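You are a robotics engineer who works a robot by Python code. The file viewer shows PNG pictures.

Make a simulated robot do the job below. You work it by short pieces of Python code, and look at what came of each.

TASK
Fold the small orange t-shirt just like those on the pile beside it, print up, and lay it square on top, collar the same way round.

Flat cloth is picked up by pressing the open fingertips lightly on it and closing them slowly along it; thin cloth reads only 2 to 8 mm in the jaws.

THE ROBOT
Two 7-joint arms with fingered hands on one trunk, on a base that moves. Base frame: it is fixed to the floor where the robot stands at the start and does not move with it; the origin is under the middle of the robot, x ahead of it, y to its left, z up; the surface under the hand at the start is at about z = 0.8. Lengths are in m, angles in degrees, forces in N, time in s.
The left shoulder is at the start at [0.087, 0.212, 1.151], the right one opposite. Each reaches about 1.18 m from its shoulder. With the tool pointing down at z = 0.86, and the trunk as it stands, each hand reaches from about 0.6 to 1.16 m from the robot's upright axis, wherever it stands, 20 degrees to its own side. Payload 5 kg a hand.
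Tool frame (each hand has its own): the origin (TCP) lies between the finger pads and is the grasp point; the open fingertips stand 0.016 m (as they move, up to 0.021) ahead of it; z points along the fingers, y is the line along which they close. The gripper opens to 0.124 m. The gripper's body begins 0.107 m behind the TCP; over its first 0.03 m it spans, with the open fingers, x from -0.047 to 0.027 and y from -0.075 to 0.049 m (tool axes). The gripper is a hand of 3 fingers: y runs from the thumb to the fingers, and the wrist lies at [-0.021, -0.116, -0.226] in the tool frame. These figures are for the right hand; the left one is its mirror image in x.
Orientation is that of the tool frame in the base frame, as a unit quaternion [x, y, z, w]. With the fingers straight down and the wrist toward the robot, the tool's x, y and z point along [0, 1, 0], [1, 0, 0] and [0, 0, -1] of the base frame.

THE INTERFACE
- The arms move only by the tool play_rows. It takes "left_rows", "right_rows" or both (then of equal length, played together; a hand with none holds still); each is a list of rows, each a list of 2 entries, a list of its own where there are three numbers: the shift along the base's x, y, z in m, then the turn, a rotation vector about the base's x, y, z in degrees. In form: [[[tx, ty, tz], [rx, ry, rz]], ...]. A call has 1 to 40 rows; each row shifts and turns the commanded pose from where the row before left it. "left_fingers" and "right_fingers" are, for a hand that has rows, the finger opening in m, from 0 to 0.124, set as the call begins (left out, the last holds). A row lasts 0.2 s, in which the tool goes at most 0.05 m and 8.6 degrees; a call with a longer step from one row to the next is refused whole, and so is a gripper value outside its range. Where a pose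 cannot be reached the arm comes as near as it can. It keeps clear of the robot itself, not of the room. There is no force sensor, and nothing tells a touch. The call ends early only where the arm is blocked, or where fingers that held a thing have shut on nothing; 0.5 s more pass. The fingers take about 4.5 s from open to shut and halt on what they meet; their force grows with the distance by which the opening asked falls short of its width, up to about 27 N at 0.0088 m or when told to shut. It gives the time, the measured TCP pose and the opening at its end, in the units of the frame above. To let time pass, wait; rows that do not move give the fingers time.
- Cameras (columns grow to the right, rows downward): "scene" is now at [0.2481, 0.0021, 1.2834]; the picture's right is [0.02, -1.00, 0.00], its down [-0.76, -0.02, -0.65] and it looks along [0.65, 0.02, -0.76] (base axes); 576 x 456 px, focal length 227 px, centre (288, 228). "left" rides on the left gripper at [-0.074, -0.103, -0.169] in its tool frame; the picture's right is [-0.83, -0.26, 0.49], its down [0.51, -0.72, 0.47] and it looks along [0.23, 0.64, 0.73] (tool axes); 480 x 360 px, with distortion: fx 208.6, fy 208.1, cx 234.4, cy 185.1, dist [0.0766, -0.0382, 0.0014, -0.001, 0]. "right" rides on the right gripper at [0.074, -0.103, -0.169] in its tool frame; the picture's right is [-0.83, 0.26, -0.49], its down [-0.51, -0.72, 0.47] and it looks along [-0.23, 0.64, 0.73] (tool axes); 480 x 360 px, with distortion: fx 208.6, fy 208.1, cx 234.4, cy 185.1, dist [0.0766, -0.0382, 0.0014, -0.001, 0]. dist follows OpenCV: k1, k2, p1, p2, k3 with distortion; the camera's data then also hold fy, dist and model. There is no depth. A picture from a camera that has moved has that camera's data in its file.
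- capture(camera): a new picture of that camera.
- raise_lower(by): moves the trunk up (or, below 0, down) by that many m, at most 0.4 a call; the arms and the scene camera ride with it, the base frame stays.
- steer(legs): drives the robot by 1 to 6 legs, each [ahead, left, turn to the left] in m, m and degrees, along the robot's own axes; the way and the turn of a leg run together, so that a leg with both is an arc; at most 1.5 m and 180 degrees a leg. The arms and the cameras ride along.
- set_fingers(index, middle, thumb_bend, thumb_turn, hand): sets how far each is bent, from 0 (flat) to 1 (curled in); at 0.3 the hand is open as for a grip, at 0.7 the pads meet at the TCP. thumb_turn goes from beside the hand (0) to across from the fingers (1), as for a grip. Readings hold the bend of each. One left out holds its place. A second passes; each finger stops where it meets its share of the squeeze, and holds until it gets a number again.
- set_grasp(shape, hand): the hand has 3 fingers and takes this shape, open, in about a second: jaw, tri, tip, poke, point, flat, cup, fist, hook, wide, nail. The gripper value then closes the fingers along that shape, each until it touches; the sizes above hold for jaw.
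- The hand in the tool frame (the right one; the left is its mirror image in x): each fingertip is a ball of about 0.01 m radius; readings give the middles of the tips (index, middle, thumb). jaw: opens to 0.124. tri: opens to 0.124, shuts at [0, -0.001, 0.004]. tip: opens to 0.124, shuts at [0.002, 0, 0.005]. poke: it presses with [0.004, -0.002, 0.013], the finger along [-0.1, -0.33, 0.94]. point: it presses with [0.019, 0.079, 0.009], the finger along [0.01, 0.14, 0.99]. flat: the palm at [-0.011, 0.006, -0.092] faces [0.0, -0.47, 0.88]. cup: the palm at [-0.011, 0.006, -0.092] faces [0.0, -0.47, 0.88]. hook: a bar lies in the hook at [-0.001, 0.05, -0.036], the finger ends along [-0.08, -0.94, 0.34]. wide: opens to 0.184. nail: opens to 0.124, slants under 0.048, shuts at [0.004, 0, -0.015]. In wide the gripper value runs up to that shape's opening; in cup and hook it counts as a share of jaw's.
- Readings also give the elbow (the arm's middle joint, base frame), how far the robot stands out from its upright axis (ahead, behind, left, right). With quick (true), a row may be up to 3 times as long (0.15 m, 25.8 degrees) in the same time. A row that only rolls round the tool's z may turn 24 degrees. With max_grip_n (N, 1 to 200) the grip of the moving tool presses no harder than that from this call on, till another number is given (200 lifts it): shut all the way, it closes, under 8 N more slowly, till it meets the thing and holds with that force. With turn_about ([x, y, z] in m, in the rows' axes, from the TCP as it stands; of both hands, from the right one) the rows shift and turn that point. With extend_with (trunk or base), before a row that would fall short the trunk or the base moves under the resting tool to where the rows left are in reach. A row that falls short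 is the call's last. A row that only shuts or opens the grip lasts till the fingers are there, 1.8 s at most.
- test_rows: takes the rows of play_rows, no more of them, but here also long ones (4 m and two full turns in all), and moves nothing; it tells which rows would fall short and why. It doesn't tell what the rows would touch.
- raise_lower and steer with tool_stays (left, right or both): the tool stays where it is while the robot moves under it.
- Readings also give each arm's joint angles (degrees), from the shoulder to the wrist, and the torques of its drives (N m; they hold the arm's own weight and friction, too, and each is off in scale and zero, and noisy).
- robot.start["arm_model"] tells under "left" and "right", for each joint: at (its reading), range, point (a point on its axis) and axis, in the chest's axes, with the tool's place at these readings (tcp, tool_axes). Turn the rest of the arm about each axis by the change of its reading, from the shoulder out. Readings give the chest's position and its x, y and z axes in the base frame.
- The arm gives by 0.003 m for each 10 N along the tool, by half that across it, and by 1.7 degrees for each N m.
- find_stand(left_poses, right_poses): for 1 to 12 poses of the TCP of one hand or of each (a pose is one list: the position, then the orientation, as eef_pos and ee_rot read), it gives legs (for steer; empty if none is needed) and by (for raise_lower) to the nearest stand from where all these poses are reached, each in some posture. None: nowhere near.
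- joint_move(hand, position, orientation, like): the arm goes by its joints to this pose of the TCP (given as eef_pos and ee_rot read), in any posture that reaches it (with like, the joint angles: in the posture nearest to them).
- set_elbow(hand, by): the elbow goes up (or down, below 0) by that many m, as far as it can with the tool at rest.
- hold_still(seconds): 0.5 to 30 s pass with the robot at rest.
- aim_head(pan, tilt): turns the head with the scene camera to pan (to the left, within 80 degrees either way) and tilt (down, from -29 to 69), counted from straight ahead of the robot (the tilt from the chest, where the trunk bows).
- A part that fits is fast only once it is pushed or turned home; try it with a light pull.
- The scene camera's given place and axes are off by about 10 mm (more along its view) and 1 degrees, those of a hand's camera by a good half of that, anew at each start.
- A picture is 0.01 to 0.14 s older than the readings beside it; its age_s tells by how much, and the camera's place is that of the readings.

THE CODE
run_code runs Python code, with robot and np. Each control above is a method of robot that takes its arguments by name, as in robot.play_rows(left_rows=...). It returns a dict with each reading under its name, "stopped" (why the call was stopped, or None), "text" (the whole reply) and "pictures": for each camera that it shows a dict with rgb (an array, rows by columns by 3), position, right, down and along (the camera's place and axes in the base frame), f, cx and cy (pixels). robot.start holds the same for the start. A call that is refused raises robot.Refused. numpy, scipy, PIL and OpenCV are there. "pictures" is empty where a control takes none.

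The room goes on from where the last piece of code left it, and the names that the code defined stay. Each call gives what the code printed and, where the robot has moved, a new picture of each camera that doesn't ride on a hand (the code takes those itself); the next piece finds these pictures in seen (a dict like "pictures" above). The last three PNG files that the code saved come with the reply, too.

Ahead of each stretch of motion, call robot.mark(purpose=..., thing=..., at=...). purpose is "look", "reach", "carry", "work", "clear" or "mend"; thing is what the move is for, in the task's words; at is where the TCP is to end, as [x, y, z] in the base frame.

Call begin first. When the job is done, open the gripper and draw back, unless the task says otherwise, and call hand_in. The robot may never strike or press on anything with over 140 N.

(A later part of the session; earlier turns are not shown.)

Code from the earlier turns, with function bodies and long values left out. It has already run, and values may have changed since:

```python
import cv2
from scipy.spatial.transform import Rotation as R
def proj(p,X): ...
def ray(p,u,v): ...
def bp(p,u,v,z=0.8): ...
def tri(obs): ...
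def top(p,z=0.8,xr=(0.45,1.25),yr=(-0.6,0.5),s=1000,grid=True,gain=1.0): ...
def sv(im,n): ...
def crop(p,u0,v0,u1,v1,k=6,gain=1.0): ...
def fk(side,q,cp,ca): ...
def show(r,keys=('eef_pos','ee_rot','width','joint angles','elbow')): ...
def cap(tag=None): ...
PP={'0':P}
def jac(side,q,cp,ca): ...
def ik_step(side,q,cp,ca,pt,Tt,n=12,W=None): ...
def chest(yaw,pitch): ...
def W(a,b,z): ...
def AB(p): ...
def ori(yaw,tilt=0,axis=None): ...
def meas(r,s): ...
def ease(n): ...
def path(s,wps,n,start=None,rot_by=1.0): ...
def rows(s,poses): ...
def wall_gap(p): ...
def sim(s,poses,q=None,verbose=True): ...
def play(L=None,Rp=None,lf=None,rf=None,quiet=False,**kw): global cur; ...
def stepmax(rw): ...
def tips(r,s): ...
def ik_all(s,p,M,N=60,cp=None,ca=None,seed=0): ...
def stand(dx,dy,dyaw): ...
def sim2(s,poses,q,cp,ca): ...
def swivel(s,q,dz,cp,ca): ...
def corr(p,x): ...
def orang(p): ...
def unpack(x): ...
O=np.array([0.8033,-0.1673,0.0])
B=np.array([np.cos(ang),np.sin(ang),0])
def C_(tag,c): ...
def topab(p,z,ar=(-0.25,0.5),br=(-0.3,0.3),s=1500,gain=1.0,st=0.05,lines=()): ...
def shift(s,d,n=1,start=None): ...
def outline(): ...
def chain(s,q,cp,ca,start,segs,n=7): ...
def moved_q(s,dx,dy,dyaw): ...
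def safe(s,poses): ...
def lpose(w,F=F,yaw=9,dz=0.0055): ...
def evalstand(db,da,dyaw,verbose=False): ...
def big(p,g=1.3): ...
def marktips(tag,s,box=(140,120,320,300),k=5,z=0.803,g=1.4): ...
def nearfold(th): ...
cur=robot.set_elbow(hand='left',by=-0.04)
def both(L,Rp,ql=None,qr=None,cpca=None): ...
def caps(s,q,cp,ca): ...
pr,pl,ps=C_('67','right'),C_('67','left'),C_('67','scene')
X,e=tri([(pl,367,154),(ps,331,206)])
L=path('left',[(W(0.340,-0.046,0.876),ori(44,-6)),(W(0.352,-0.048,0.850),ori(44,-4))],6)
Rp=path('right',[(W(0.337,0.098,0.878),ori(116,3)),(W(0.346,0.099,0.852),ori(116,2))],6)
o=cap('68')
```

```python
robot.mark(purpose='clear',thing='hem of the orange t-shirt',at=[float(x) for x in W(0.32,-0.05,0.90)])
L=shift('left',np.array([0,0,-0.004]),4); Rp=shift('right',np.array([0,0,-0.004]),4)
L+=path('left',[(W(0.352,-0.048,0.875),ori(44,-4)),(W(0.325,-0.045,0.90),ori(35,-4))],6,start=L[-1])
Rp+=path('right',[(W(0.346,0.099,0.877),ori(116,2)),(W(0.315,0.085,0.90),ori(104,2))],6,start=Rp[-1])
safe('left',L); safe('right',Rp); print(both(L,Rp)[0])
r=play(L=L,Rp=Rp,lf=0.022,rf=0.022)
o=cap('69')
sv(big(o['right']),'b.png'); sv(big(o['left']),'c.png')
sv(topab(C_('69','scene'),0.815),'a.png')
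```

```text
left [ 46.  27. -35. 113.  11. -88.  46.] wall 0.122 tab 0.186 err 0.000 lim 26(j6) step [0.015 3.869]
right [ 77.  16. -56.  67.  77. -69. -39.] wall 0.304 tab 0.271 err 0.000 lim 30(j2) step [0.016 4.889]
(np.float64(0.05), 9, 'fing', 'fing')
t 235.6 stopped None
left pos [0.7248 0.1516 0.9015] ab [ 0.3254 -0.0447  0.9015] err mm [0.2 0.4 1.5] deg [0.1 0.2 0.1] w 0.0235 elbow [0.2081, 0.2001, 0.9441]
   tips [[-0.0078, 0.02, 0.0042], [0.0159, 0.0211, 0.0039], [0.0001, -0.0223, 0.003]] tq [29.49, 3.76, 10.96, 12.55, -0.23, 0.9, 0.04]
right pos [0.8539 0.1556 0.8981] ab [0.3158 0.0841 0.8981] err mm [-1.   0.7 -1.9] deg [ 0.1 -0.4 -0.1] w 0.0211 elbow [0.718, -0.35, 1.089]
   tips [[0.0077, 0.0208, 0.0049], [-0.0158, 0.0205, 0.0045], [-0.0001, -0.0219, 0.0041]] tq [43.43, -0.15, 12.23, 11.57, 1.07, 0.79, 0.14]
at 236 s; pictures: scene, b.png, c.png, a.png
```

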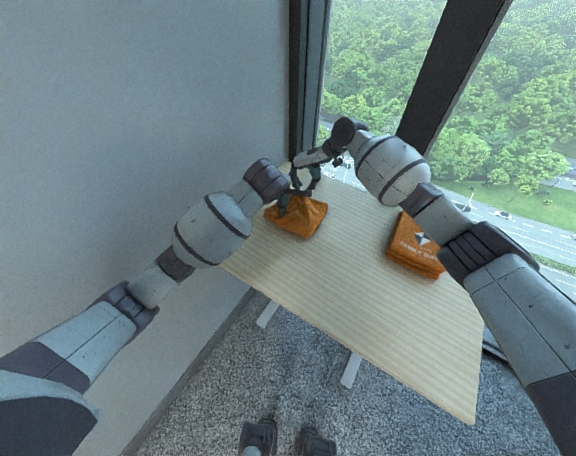

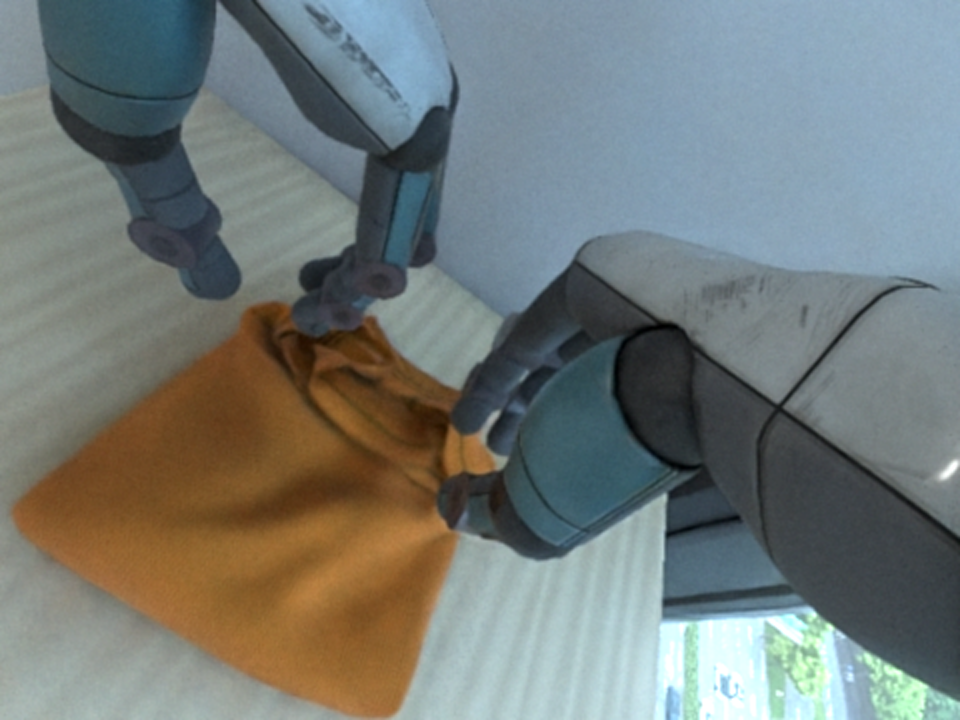

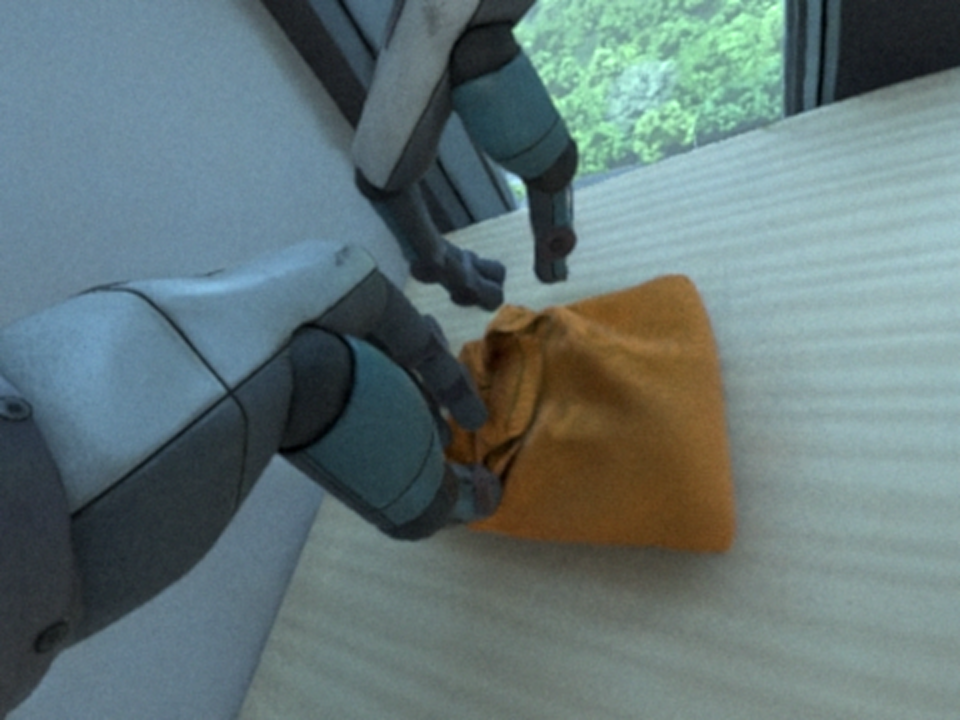

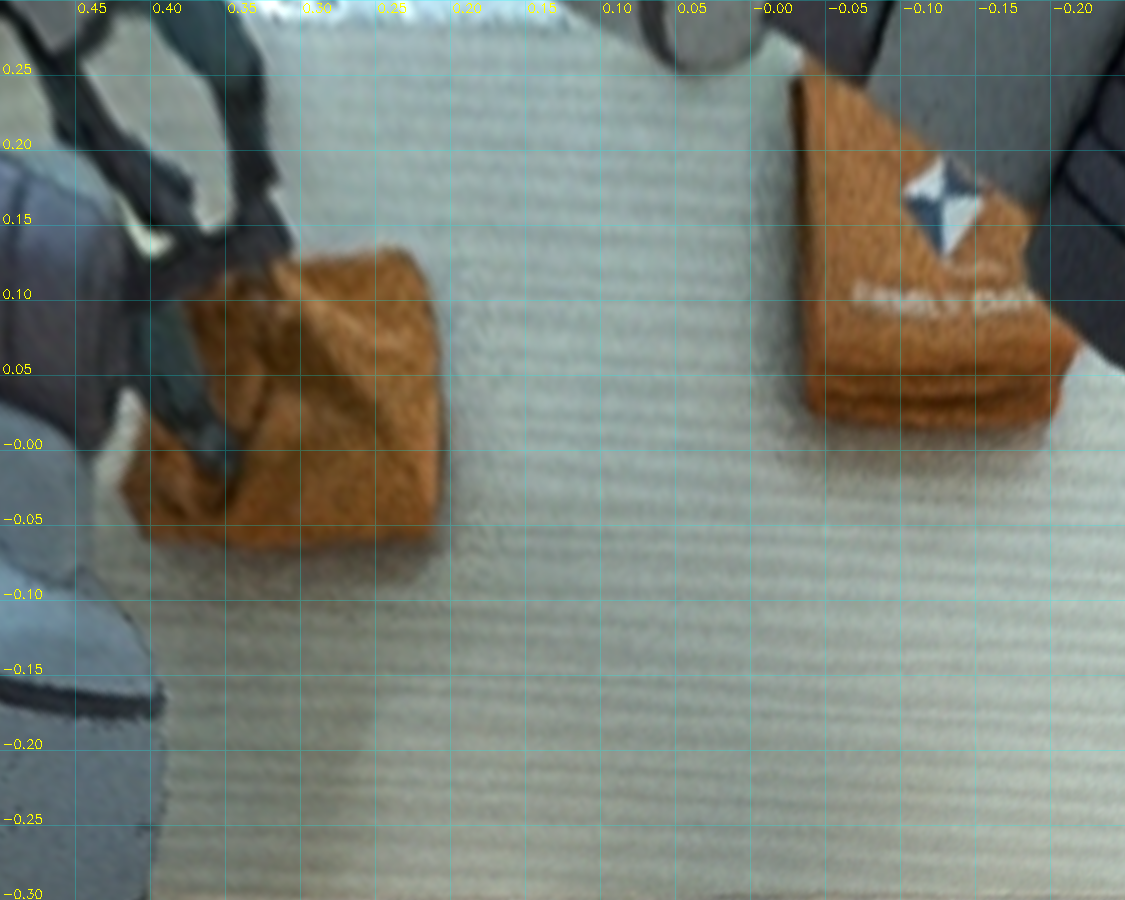

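```python
pr,pl,ps=C_('69','right'),C_('69','left'),C_('69','scene')
def gridcrop(p,box,k,g=1.4,st=10):
    im=crop(p,*box,k,g).copy()
    for u in range((box[0]//st+1)*st,box[2],st):
        cv2.line(im,((u-box[0])*k,0),((u-box[0])*k,8),(0,255,255),1); cv2.putText(im,str(u),((u-box[0])*k-12,22),0,0.4,(0,255,255),1)
    for v in range((box[1]//st+1)*st,box[3],st):
        cv2.line(im,(0,(v-box[1])*k),(8,(v-box[1])*k),(0,255,255),1); cv2.putText(im,str(v),(10,(v-box[1])*k+4),0,0.4,(0,255,255),1)
    return im
sv(gridcrop(pr,(105,140,255,280),7),'a.png'); sv(gridcrop(pl,(210,135,310,275),7,1.6),'b.png'); sv(gridcrop(PP['69']['scene'],(255,180,340,245),12,1.2),'c.png')
print(AB(pr['position']),AB(pl['position']))
```

```text
[0.2038 0.0302 1.0665] [ 0.2082 -0.1151  1.0677]
at 236 s; pictures: a.png, b.png, c.png
```

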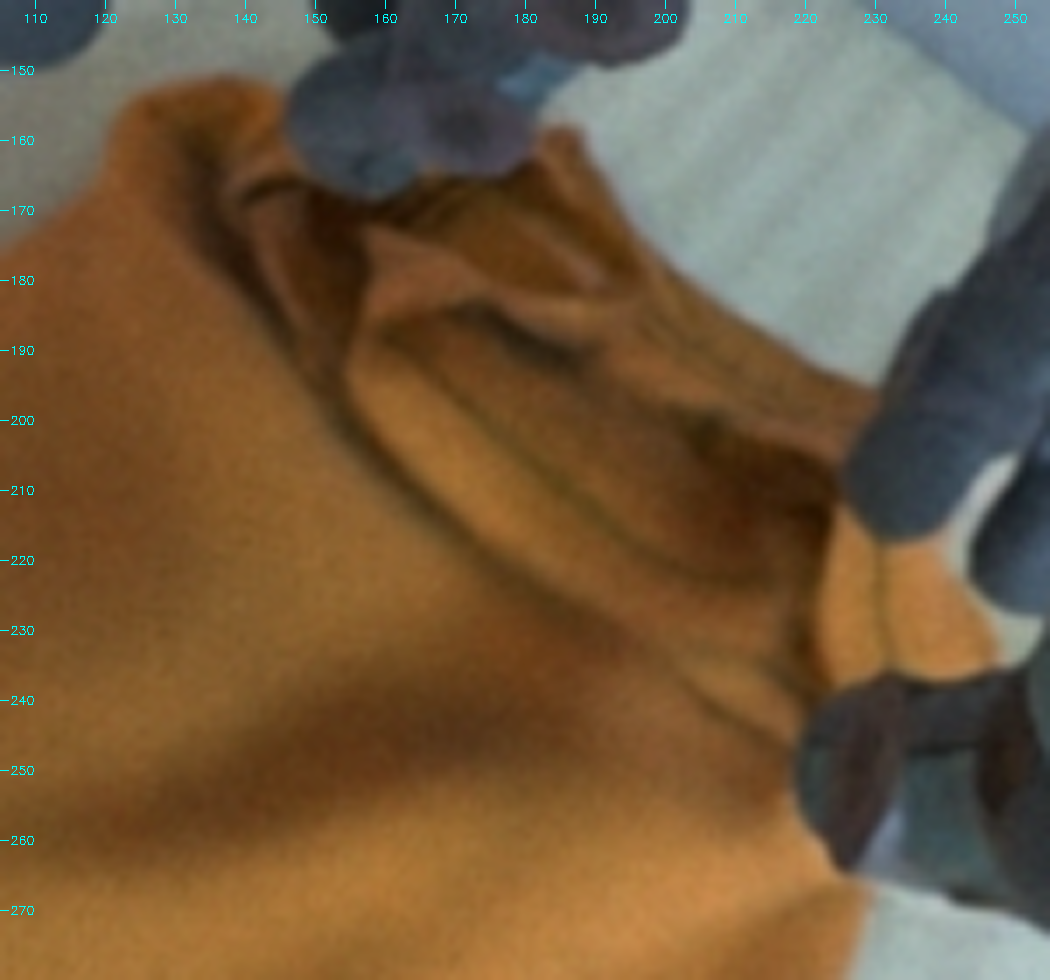

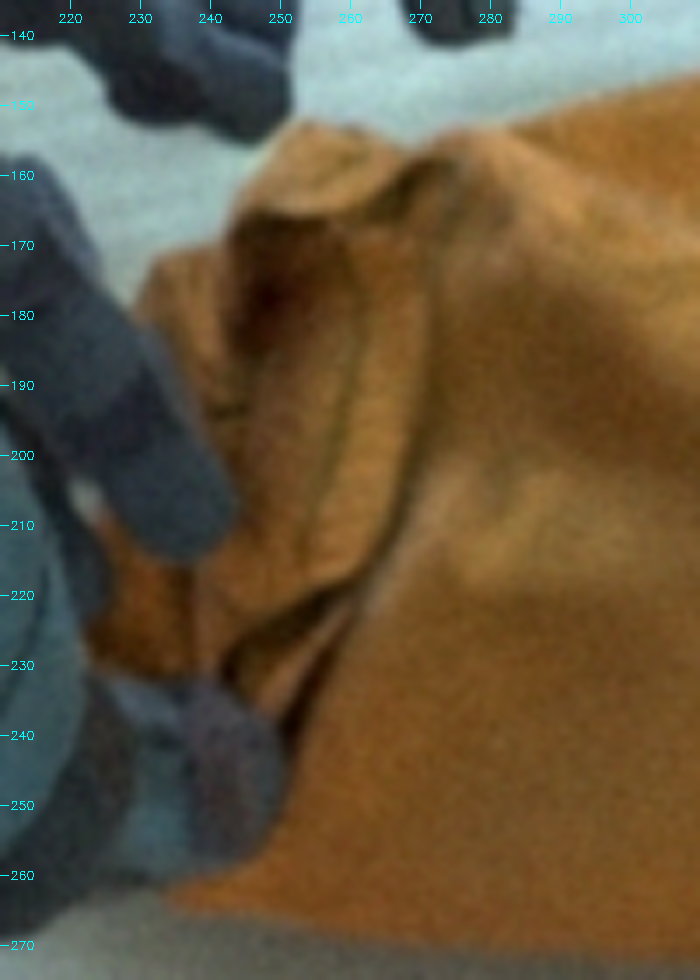

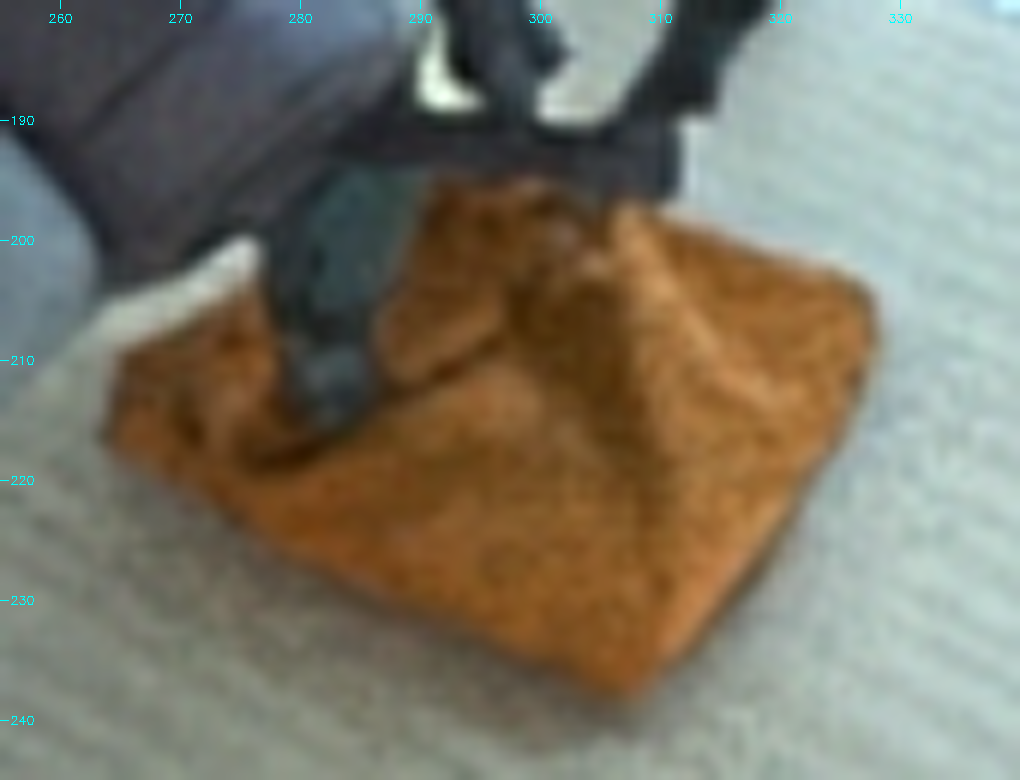

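```python
for nm,a_,b_ in [('lip near end',(154.5,194),(261,217)),('stitch near',(160,188),(253,216)),('far loop in',(223.5,212),(243,166)),('far loop stitch',(231,225),(259,158)),('near fold corner',(7,257),(364,273)),('far fold corner',(195,356),(341,139)),('lip mid',(200,235),(271,180))]:
    X,e=tri([(pr,*a_),(pl,*b_)]); print(nm,AB(X),e)
X,e=tri([(pl,275,154),(ps,307,197)]); print('far hump',AB(X),e)
print('neck',AB(bp(pr,187,158.5,0.803)), 'near hem corner',[AB(bp(pr,135,153,z)).round(3) for z in (0.83,0.84,0.85)])
for z in (0.83,0.845):
    sv(np.hstack([topab(pr,z,ar=(0.17,0.46),br=(-0.1,0.16),s=2000,gain=1.3),topab(pl,z,ar=(0.17,0.46),br=(-0.1,0.16),s=2000,gain=1.4)]),'a.png' if z==0.83 else 'b.png')
```

```text
lip near end [ 0.3232 -0.0057  0.8419] [array([-0.7,  0.7]), array([-0.8, -0.2])]
stitch near [ 0.3328 -0.0054  0.8446] [array([-0.2,  0.3]), array([-0.3, -0.1])]
far loop in [0.3541 0.0722 0.8556] [array([ 1.6, -2.4]), array([2.3, 0.5])]
far loop stitch [0.3378 0.0874 0.8544] [array([-1.7,  2.1]), array([-2.1, -0.6])]
near fold corner [ 0.2159 -0.0576  0.8265] [array([ 0.8, -0.6]), array([0.7, 0.1])]
far fold corner [0.2251 0.1218 0.8229] [array([ 1.3, -3. ]), array([ 1.9, -0.3])]
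lip mid [0.3253 0.0669 0.8204] [array([ 0.1, -0.2]), array([0.2, 0. ])]
far hump [ 0.0628 -0.4061  1.3751] [array([-1.0275e+04,  3.0000e-01]), array([-0.6,  0.8])]
neck [ 0.4297 -0.0132  0.803 ] near hem corner [array([ 0.363, -0.06 ,  0.83 ]), array([ 0.356, -0.056,  0.84 ]), array([ 0.349, -0.052,  0.85 ])]
at 236 s; pictures: a.png, b.png
```

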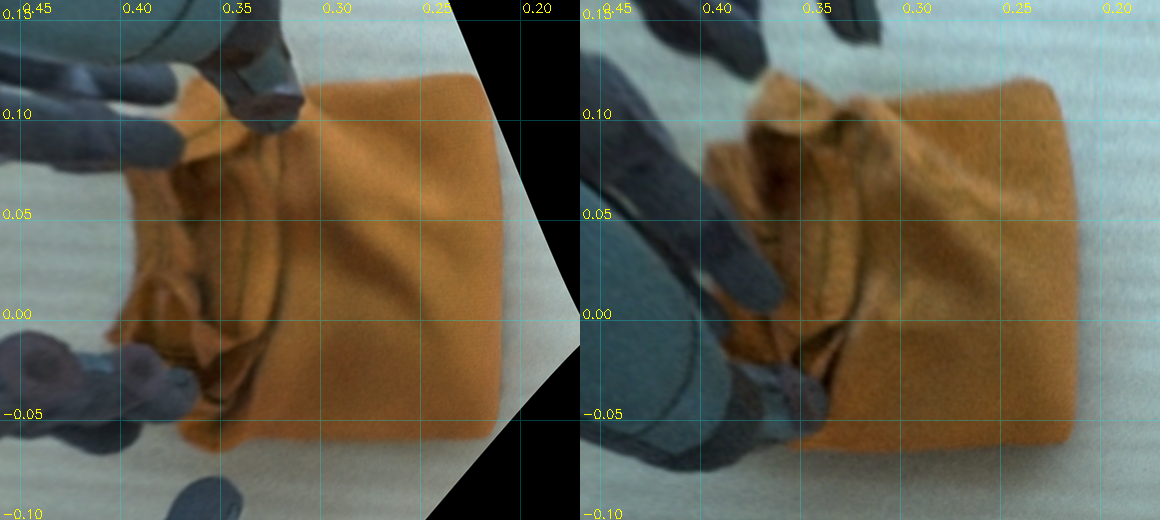

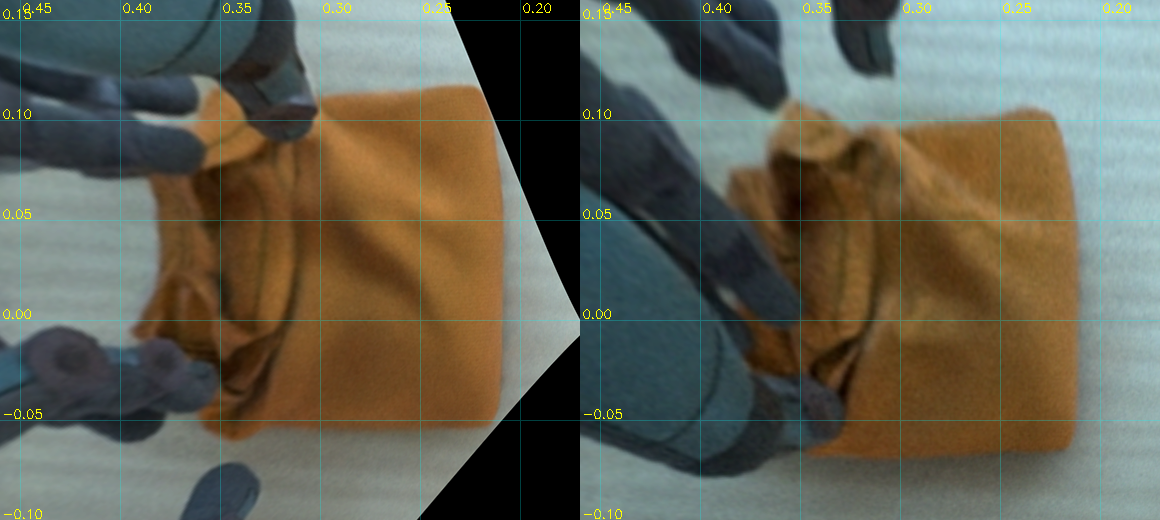

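```python
def rollB(M,deg): # + = hand-back toward +a
    return R.from_rotvec(-np.radians(deg)*B).as_matrix()@M
print('check',AB(O+rollB(ori(96),-18)@np.array([0,0,-0.1])))
Ma=rollB(ori(96),-18); Ms=ori(6)
cp=np.array(cur['chest position']); ca=cur['chest axes']
Rp=path('right',[(W(0.24,0.06,0.885),rollB(ori(98),-12)),(W(0.209,0.04,0.85),Ma)],7)
Rp+=path('right',[(W(0.209,0.04,0.8225),Ma)],5,start=Rp[-1]); Rp+=[Rp[-1]]*4
L=path('left',[(W(0.315,-0.02,0.895),ori(22,-2)),(W(0.298,0.024,0.875),Ms)],11)
L+=path('left',[(W(0.298,0.024,0.838),Ms)],5,start=L[-1])
Ls=path('left',[(W(0.35,0.024,0.838),Ms),(W(0.40,0.024,0.836),Ms)],10,start=L[-1])
for dz in (0,-0.03,-0.05):
    q=np.array(cur['left_joint angles']); q=swivel('left',q,dz,cp,ca) if dz else q
    print(dz,sim2('left',L+Ls,q,cp,ca),both(L+Ls,Rp+[Rp[-1]]*10,ql=q)[0])
safe('right',Rp)
```

```text
check [-0.0309  0.      0.0951]
0 (array([ 54.7859951 ,  30.62277736, -37.50748455,  90.34190016,
        38.09541635, -66.0316036 ,  10.34465945]), 'wall 0.079 tab 0.195 err 0.000 lim 27(j6)') (np.float64(0.033), 15, 'fing', 'fing')
-0.03 (array([ 51.04354254,  25.61551777, -29.30960705,  90.34214418,
        34.24350401, -69.84778301,   4.71944036]), 'wall 0.114 tab 0.175 err 0.000 lim 26(j6)') (np.float64(0.033), 15, 'fing', 'fing')
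-0.05 (array([ 4.86916978e+01,  2.12330501e+01, -2.31368267e+01,  9.03423613e+01,
        3.08900722e+01, -7.26824229e+01,  3.74922478e-02]), 'wall 0.127 tab 0.161 err 0.000 lim 25(j6)') (np.float64(0.033), 15, 'fing', 'fing')
right [ 56.  32. -48.  88.  81. -48. -42.] wall 0.358 tab 0.198 err 0.000 lim 41(j2) step [0.026 4.677]
at 236 s; pictures: none, as the robot has not moved
```

```python
robot.mark(purpose='mend',thing='turned-back hem of the orange t-shirt',at=[float(x) for x in L[-1][0]])
cur=robot.set_elbow(hand='left',by=-0.05); show(cur)
safe('left',L+Ls)
r=play(L=L,Rp=Rp,lf=0.092)
o=cap('70')
for s in ['left','right']: print([AB(t).round(4) for t in tips(cur,s)])
sv(big(o['right']),'b.png'); sv(big(o['left']),'c.png')
sv(topab(C_('70','scene'),0.815),'a.png')
```

```text
t 237.1 stopped None
left [[0.7245, 0.1501, 0.9016], [0.461, 0.887, 0.018, 0.028], 0.0235, [39.8, 14.7, -22.4, 113.1, 3.3, -90.5, 31.9], [0.222, 0.1071, 0.8931]]
right [[0.8539, 0.1544, 0.898], [-0.122, 0.992, 0.001, -0.014], 0.0211, [77.4, 16.7, -56.4, 67.3, 76.8, -68.0, -38.6], [0.718, -0.35, 1.089]]
base [0.1652, -0.294, 29.0] chest [0.1895, -0.2776, 1.3235] [0.8268, 0.4583, -0.326] out [0.88, 0.26, 0.4, 0.42] trunk [-0.503, 0.06]
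left [ 49.  21. -23.  90.  31. -73.  -0.] wall 0.127 tab 0.161 err 0.000 lim 25(j6) step [0.015 3.981]
t 240.7 stopped None
left pos [0.7959 0.13   0.8398] ab [0.2964 0.0237 0.8398] err mm [-0.1 -1.6  1.8] deg [ 0.4  0.1 -0.2] w 0.0907 elbow [0.261, 0.1359, 0.9199]
   tips [[-0.0084, 0.0553, 0.0052], [0.0162, 0.0557, 0.0034], [0.0001, -0.0572, 0.0027]] tq [33.64, 3.08, 7.03, 14.89, 0.51, 1.08, -0.11]
right pos [0.8208 0.0444 0.8226] ab [0.2087 0.0395 0.8226] err mm [-0.4 -0.3  0.1] deg [-0.1 -0.3 -0. ] w 0.0227 elbow [0.659, -0.5259, 0.9979]
   tips [[0.0077, 0.0208, 0.0049], [-0.0158, 0.0205, 0.0045], [-0.0001, -0.0211, 0.0032]] tq [30.41, 6.22, 10.56, 11.75, 0.67, 0.89, 0.09]
[array([0.2879, 0.079 , 0.8345]), array([0.3125, 0.0795, 0.8365]), array([ 0.2967, -0.0335,  0.8372])]
[array([0.23  , 0.0318, 0.8243]), array([0.2296, 0.0553, 0.8247]), array([0.1896, 0.0397, 0.8131])]
at 241 s; pictures: scene, b.png, c.png, a.png
```

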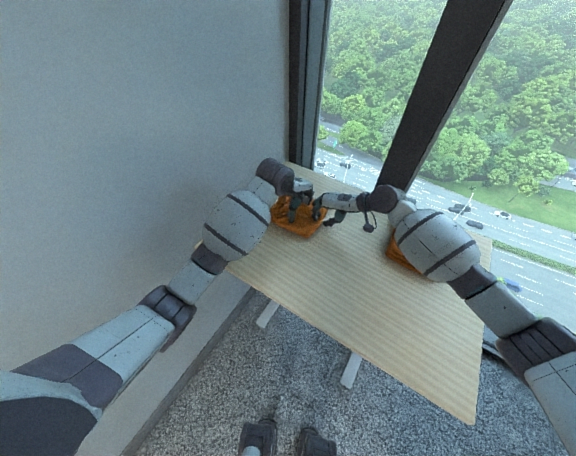

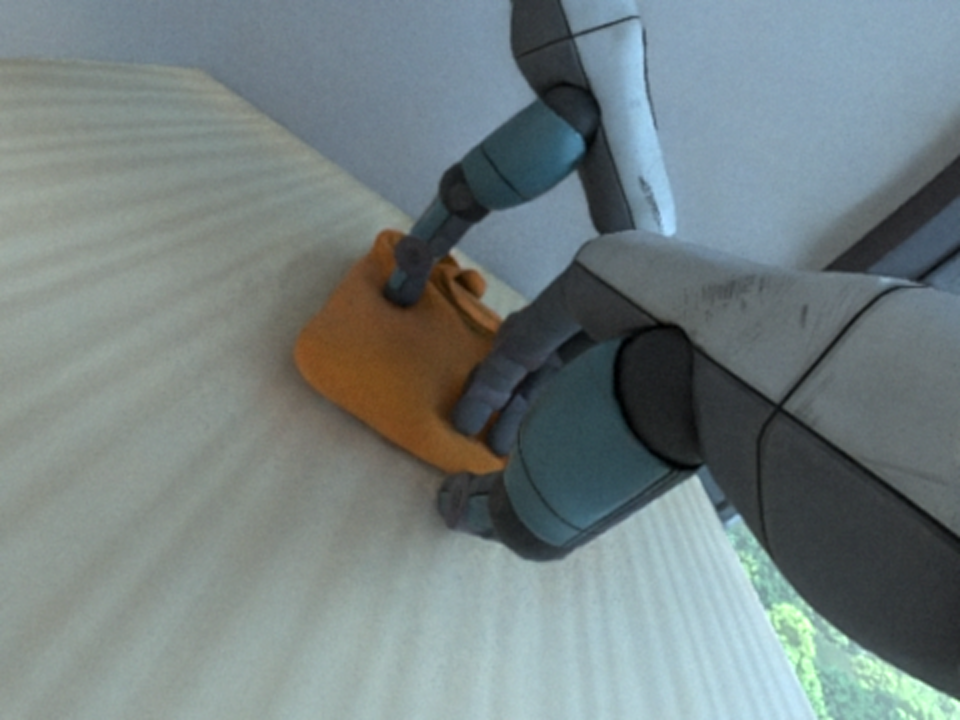

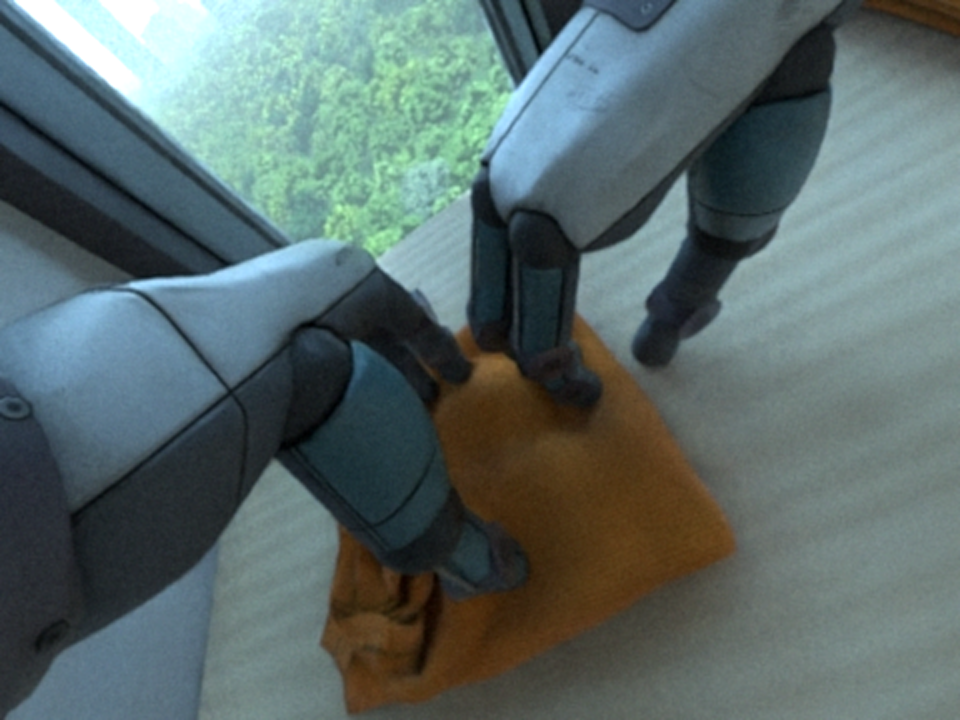

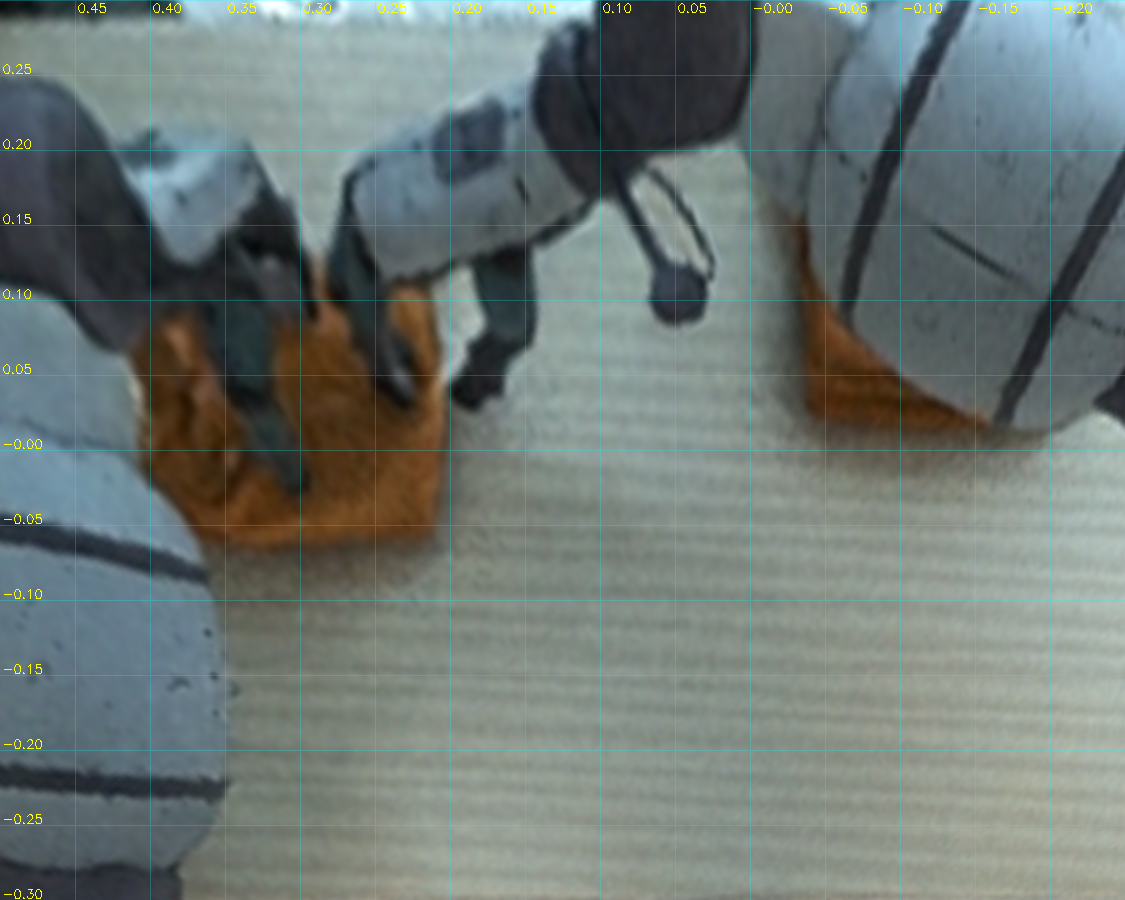

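```python
robot.mark(purpose='mend',thing='turned-back hem of the orange t-shirt',at=[float(x) for x in W(0.40,0.024,0.836)])
L=path('left',[(W(0.362,0.024,0.837),Ms)],8)
safe('left',L)
r=play(L=L)
o=cap('71')
for s in ['left','right']: print([AB(t).round(4) for t in tips(cur,s)])
sv(big(o['right']),'b.png'); sv(big(o['left']),'c.png')
sv(topab(C_('71','scene'),0.815),'a.png')
```

```text
left [ 48.  19. -24.  93.  28. -74.   3.] wall 0.162 tab 0.161 err 0.000 lim 39(j6) step [0.012 0.   ]
t 242.7 stopped None
left pos [0.7892 0.1946 0.8382] ab [0.3614 0.0238 0.8382] err mm [-0.1 -0.6  1.2] deg [ 0.3  0.2 -0.2] w 0.0907 elbow [0.2521, 0.1639, 0.9329]
   tips [[-0.0084, 0.0553, 0.0052], [0.0162, 0.0557, 0.0034], [0.0001, -0.0572, 0.0027]] tq [34.95, 2.64, 7.23, 14.96, 0.53, 1.2, -0.26]
right pos [0.8207 0.0449 0.8227] ab [0.2092 0.0395 0.8227] err mm [-0.5  0.2  0.2] deg [-0.1 -0.3 -0. ] w 0.024 elbow [0.659, -0.5259, 0.9979]
   tips [[0.0077, 0.0208, 0.0049], [-0.0158, 0.0205, 0.0045], [-0.0003, -0.0223, 0.0033]] tq [30.46, 6.98, 10.41, 11.35, 0.59, 0.7, 0.09]
[array([0.3528, 0.0791, 0.8328]), array([0.3774, 0.0796, 0.8348]), array([ 0.3618, -0.0334,  0.8356])]
[array([0.2305, 0.0318, 0.8244]), array([0.2301, 0.0553, 0.8248]), array([0.189 , 0.0398, 0.8127])]
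at 243 s; pictures: scene, b.png, c.png, a.png
```

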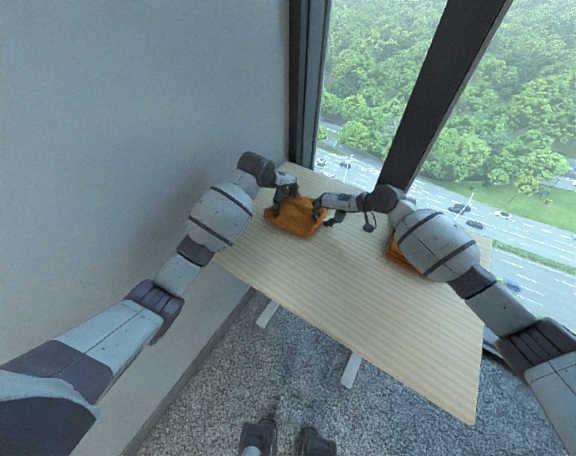

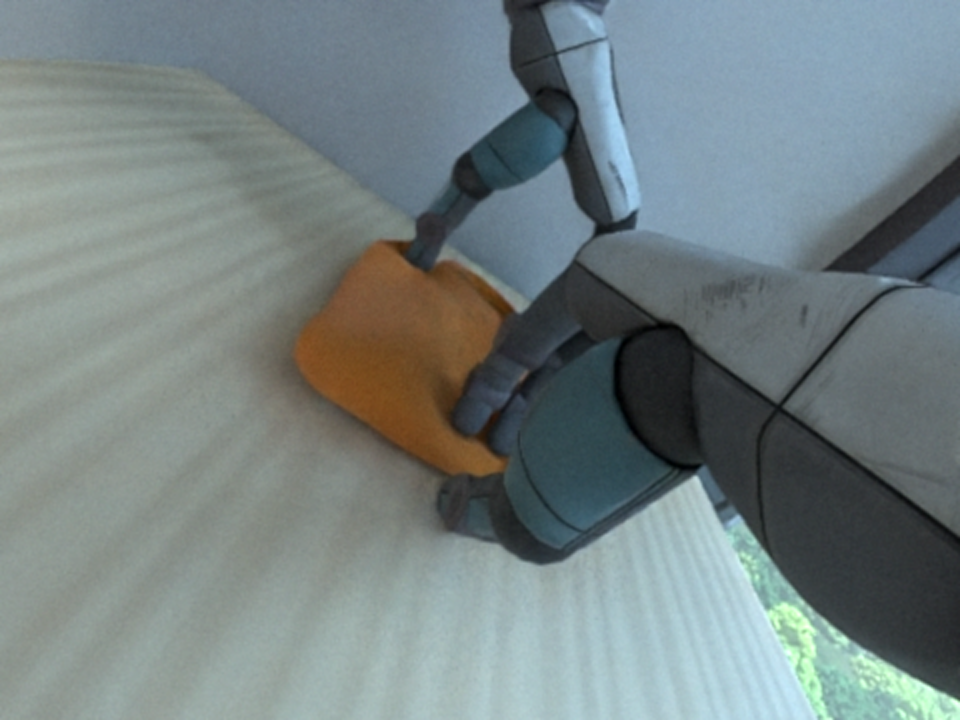

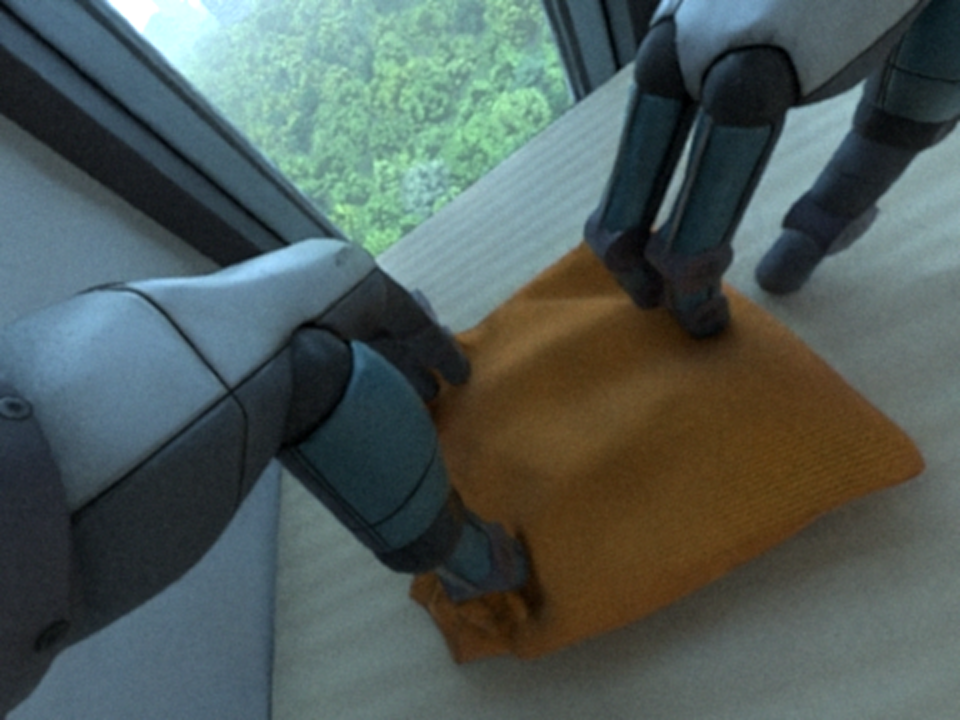

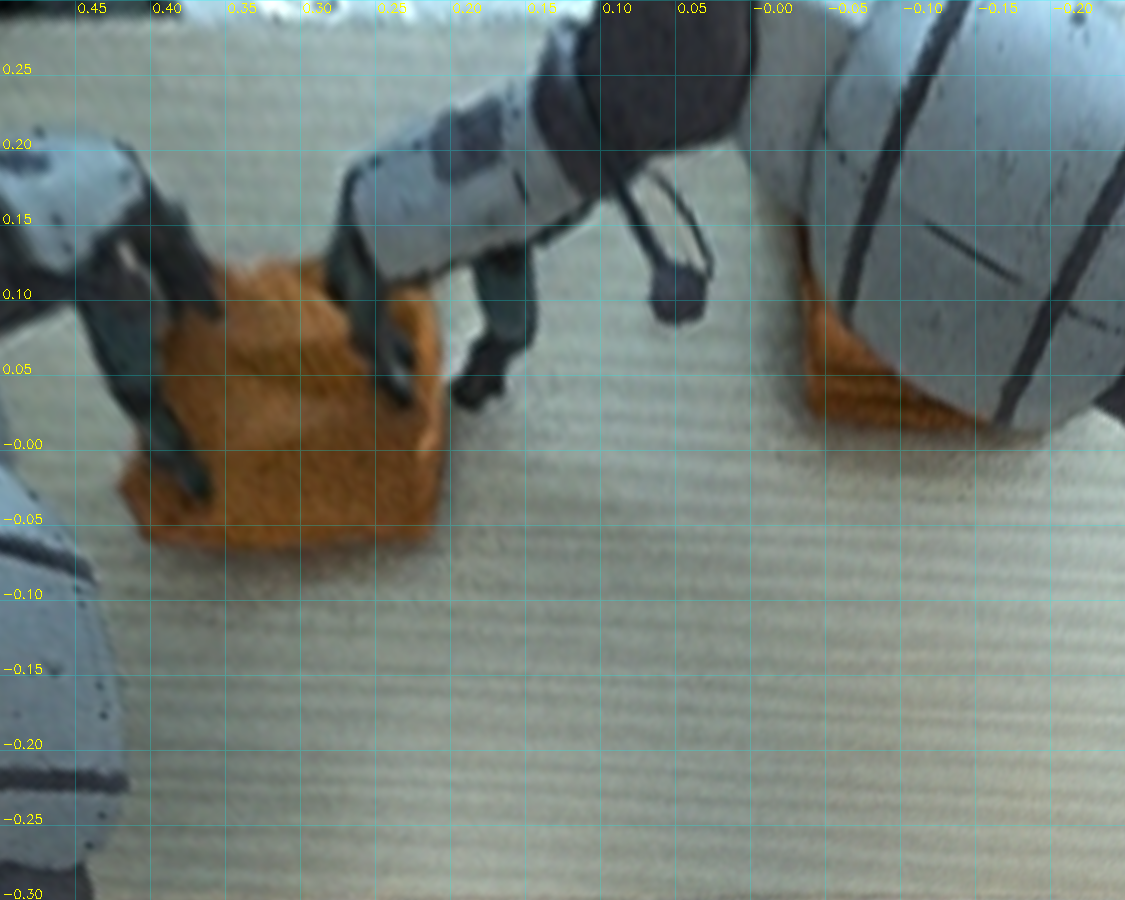

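```python
L=path('left',[(W(0.402,0.024,0.833),Ms)],6)
L+=path('left',[(W(0.408,0.024,0.85),Ms),(W(0.385,0.03,0.895),ori(-8))],6,start=L[-1])
safe('left',L)
r=play(L=L)
o=cap('72')
sv(big(o['right']),'b.png'); sv(big(o['left']),'c.png')
sv(topab(C_('72','scene'),0.815),'a.png')
```

```text
left [ 54.  22. -24.  91.  42. -78. -12.] wall 0.110 tab 0.170 err 0.000 lim 37(j6) step [0.016 4.564]
Traceback (most recent call last):
  File "code106", line 3, in <module>
    safe('left',L)
    ~~~~^^^^^^^^^^
  File "code50", line 6, in safe
    assert float(v[1])>0.115 and float(v[3])>0.105 and float(v[5])<0.003,'unsafe'
           ^^^^^^^^^^^^^^^^^^^^^^^^^^^^^^^^^^^^^^^^^^^^^^^^^^^^^^^^^^^^^
AssertionError: unsafe
at 243 s; pictures: none, as the robot has not moved
```

```python
L=path('left',[(W(0.400,0.024,0.833),Ms)],6)
L+=path('left',[(W(0.403,0.024,0.852),Ms),(W(0.365,0.03,0.895),ori(0))],6,start=L[-1])
safe('left',L)
r=play(L=L)
o=cap('72')
sv(big(o['right']),'b.png'); sv(big(o['left']),'c.png')
sv(topab(C_('72','scene'),0.815),'a.png')
```

```text
left [ 52.  20. -24.  94.  34. -79.  -2.] wall 0.124 tab 0.170 err 0.000 lim 36(j6) step [0.019 1.926]
t 245.7 stopped None
left pos [0.7948 0.1979 0.8969] ab [0.3641 0.0297 0.8969] err mm [-0.2 -0.9  1.9] deg [ 0.5  0.2 -0.3] w 0.0907 elbow [0.271, 0.1861, 0.9561]
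   tips [[-0.0084, 0.0553, 0.0052], [0.0162, 0.0557, 0.0034], [0.0001, -0.0572, 0.0027]] tq [35.28, 4.55, 9.49, 13.38, 0.73, 1.36, -0.21]
right pos [0.8205 0.0448 0.8233] ab [0.2091 0.0393 0.8233] err mm [-0.7  0.1  0.8] deg [-0.1 -0.1  0. ] w 0.0211 elbow [0.659, -0.5259, 0.9979]
   tips [[0.0077, 0.0208, 0.0049], [-0.0158, 0.0205, 0.0045], [-0.0002, -0.022, 0.0039]] tq [30.39, 7.65, 9.9, 11.35, 0.28, 0.47, 0.11]
at 246 s; pictures: scene, b.png, c.png, a.png
```

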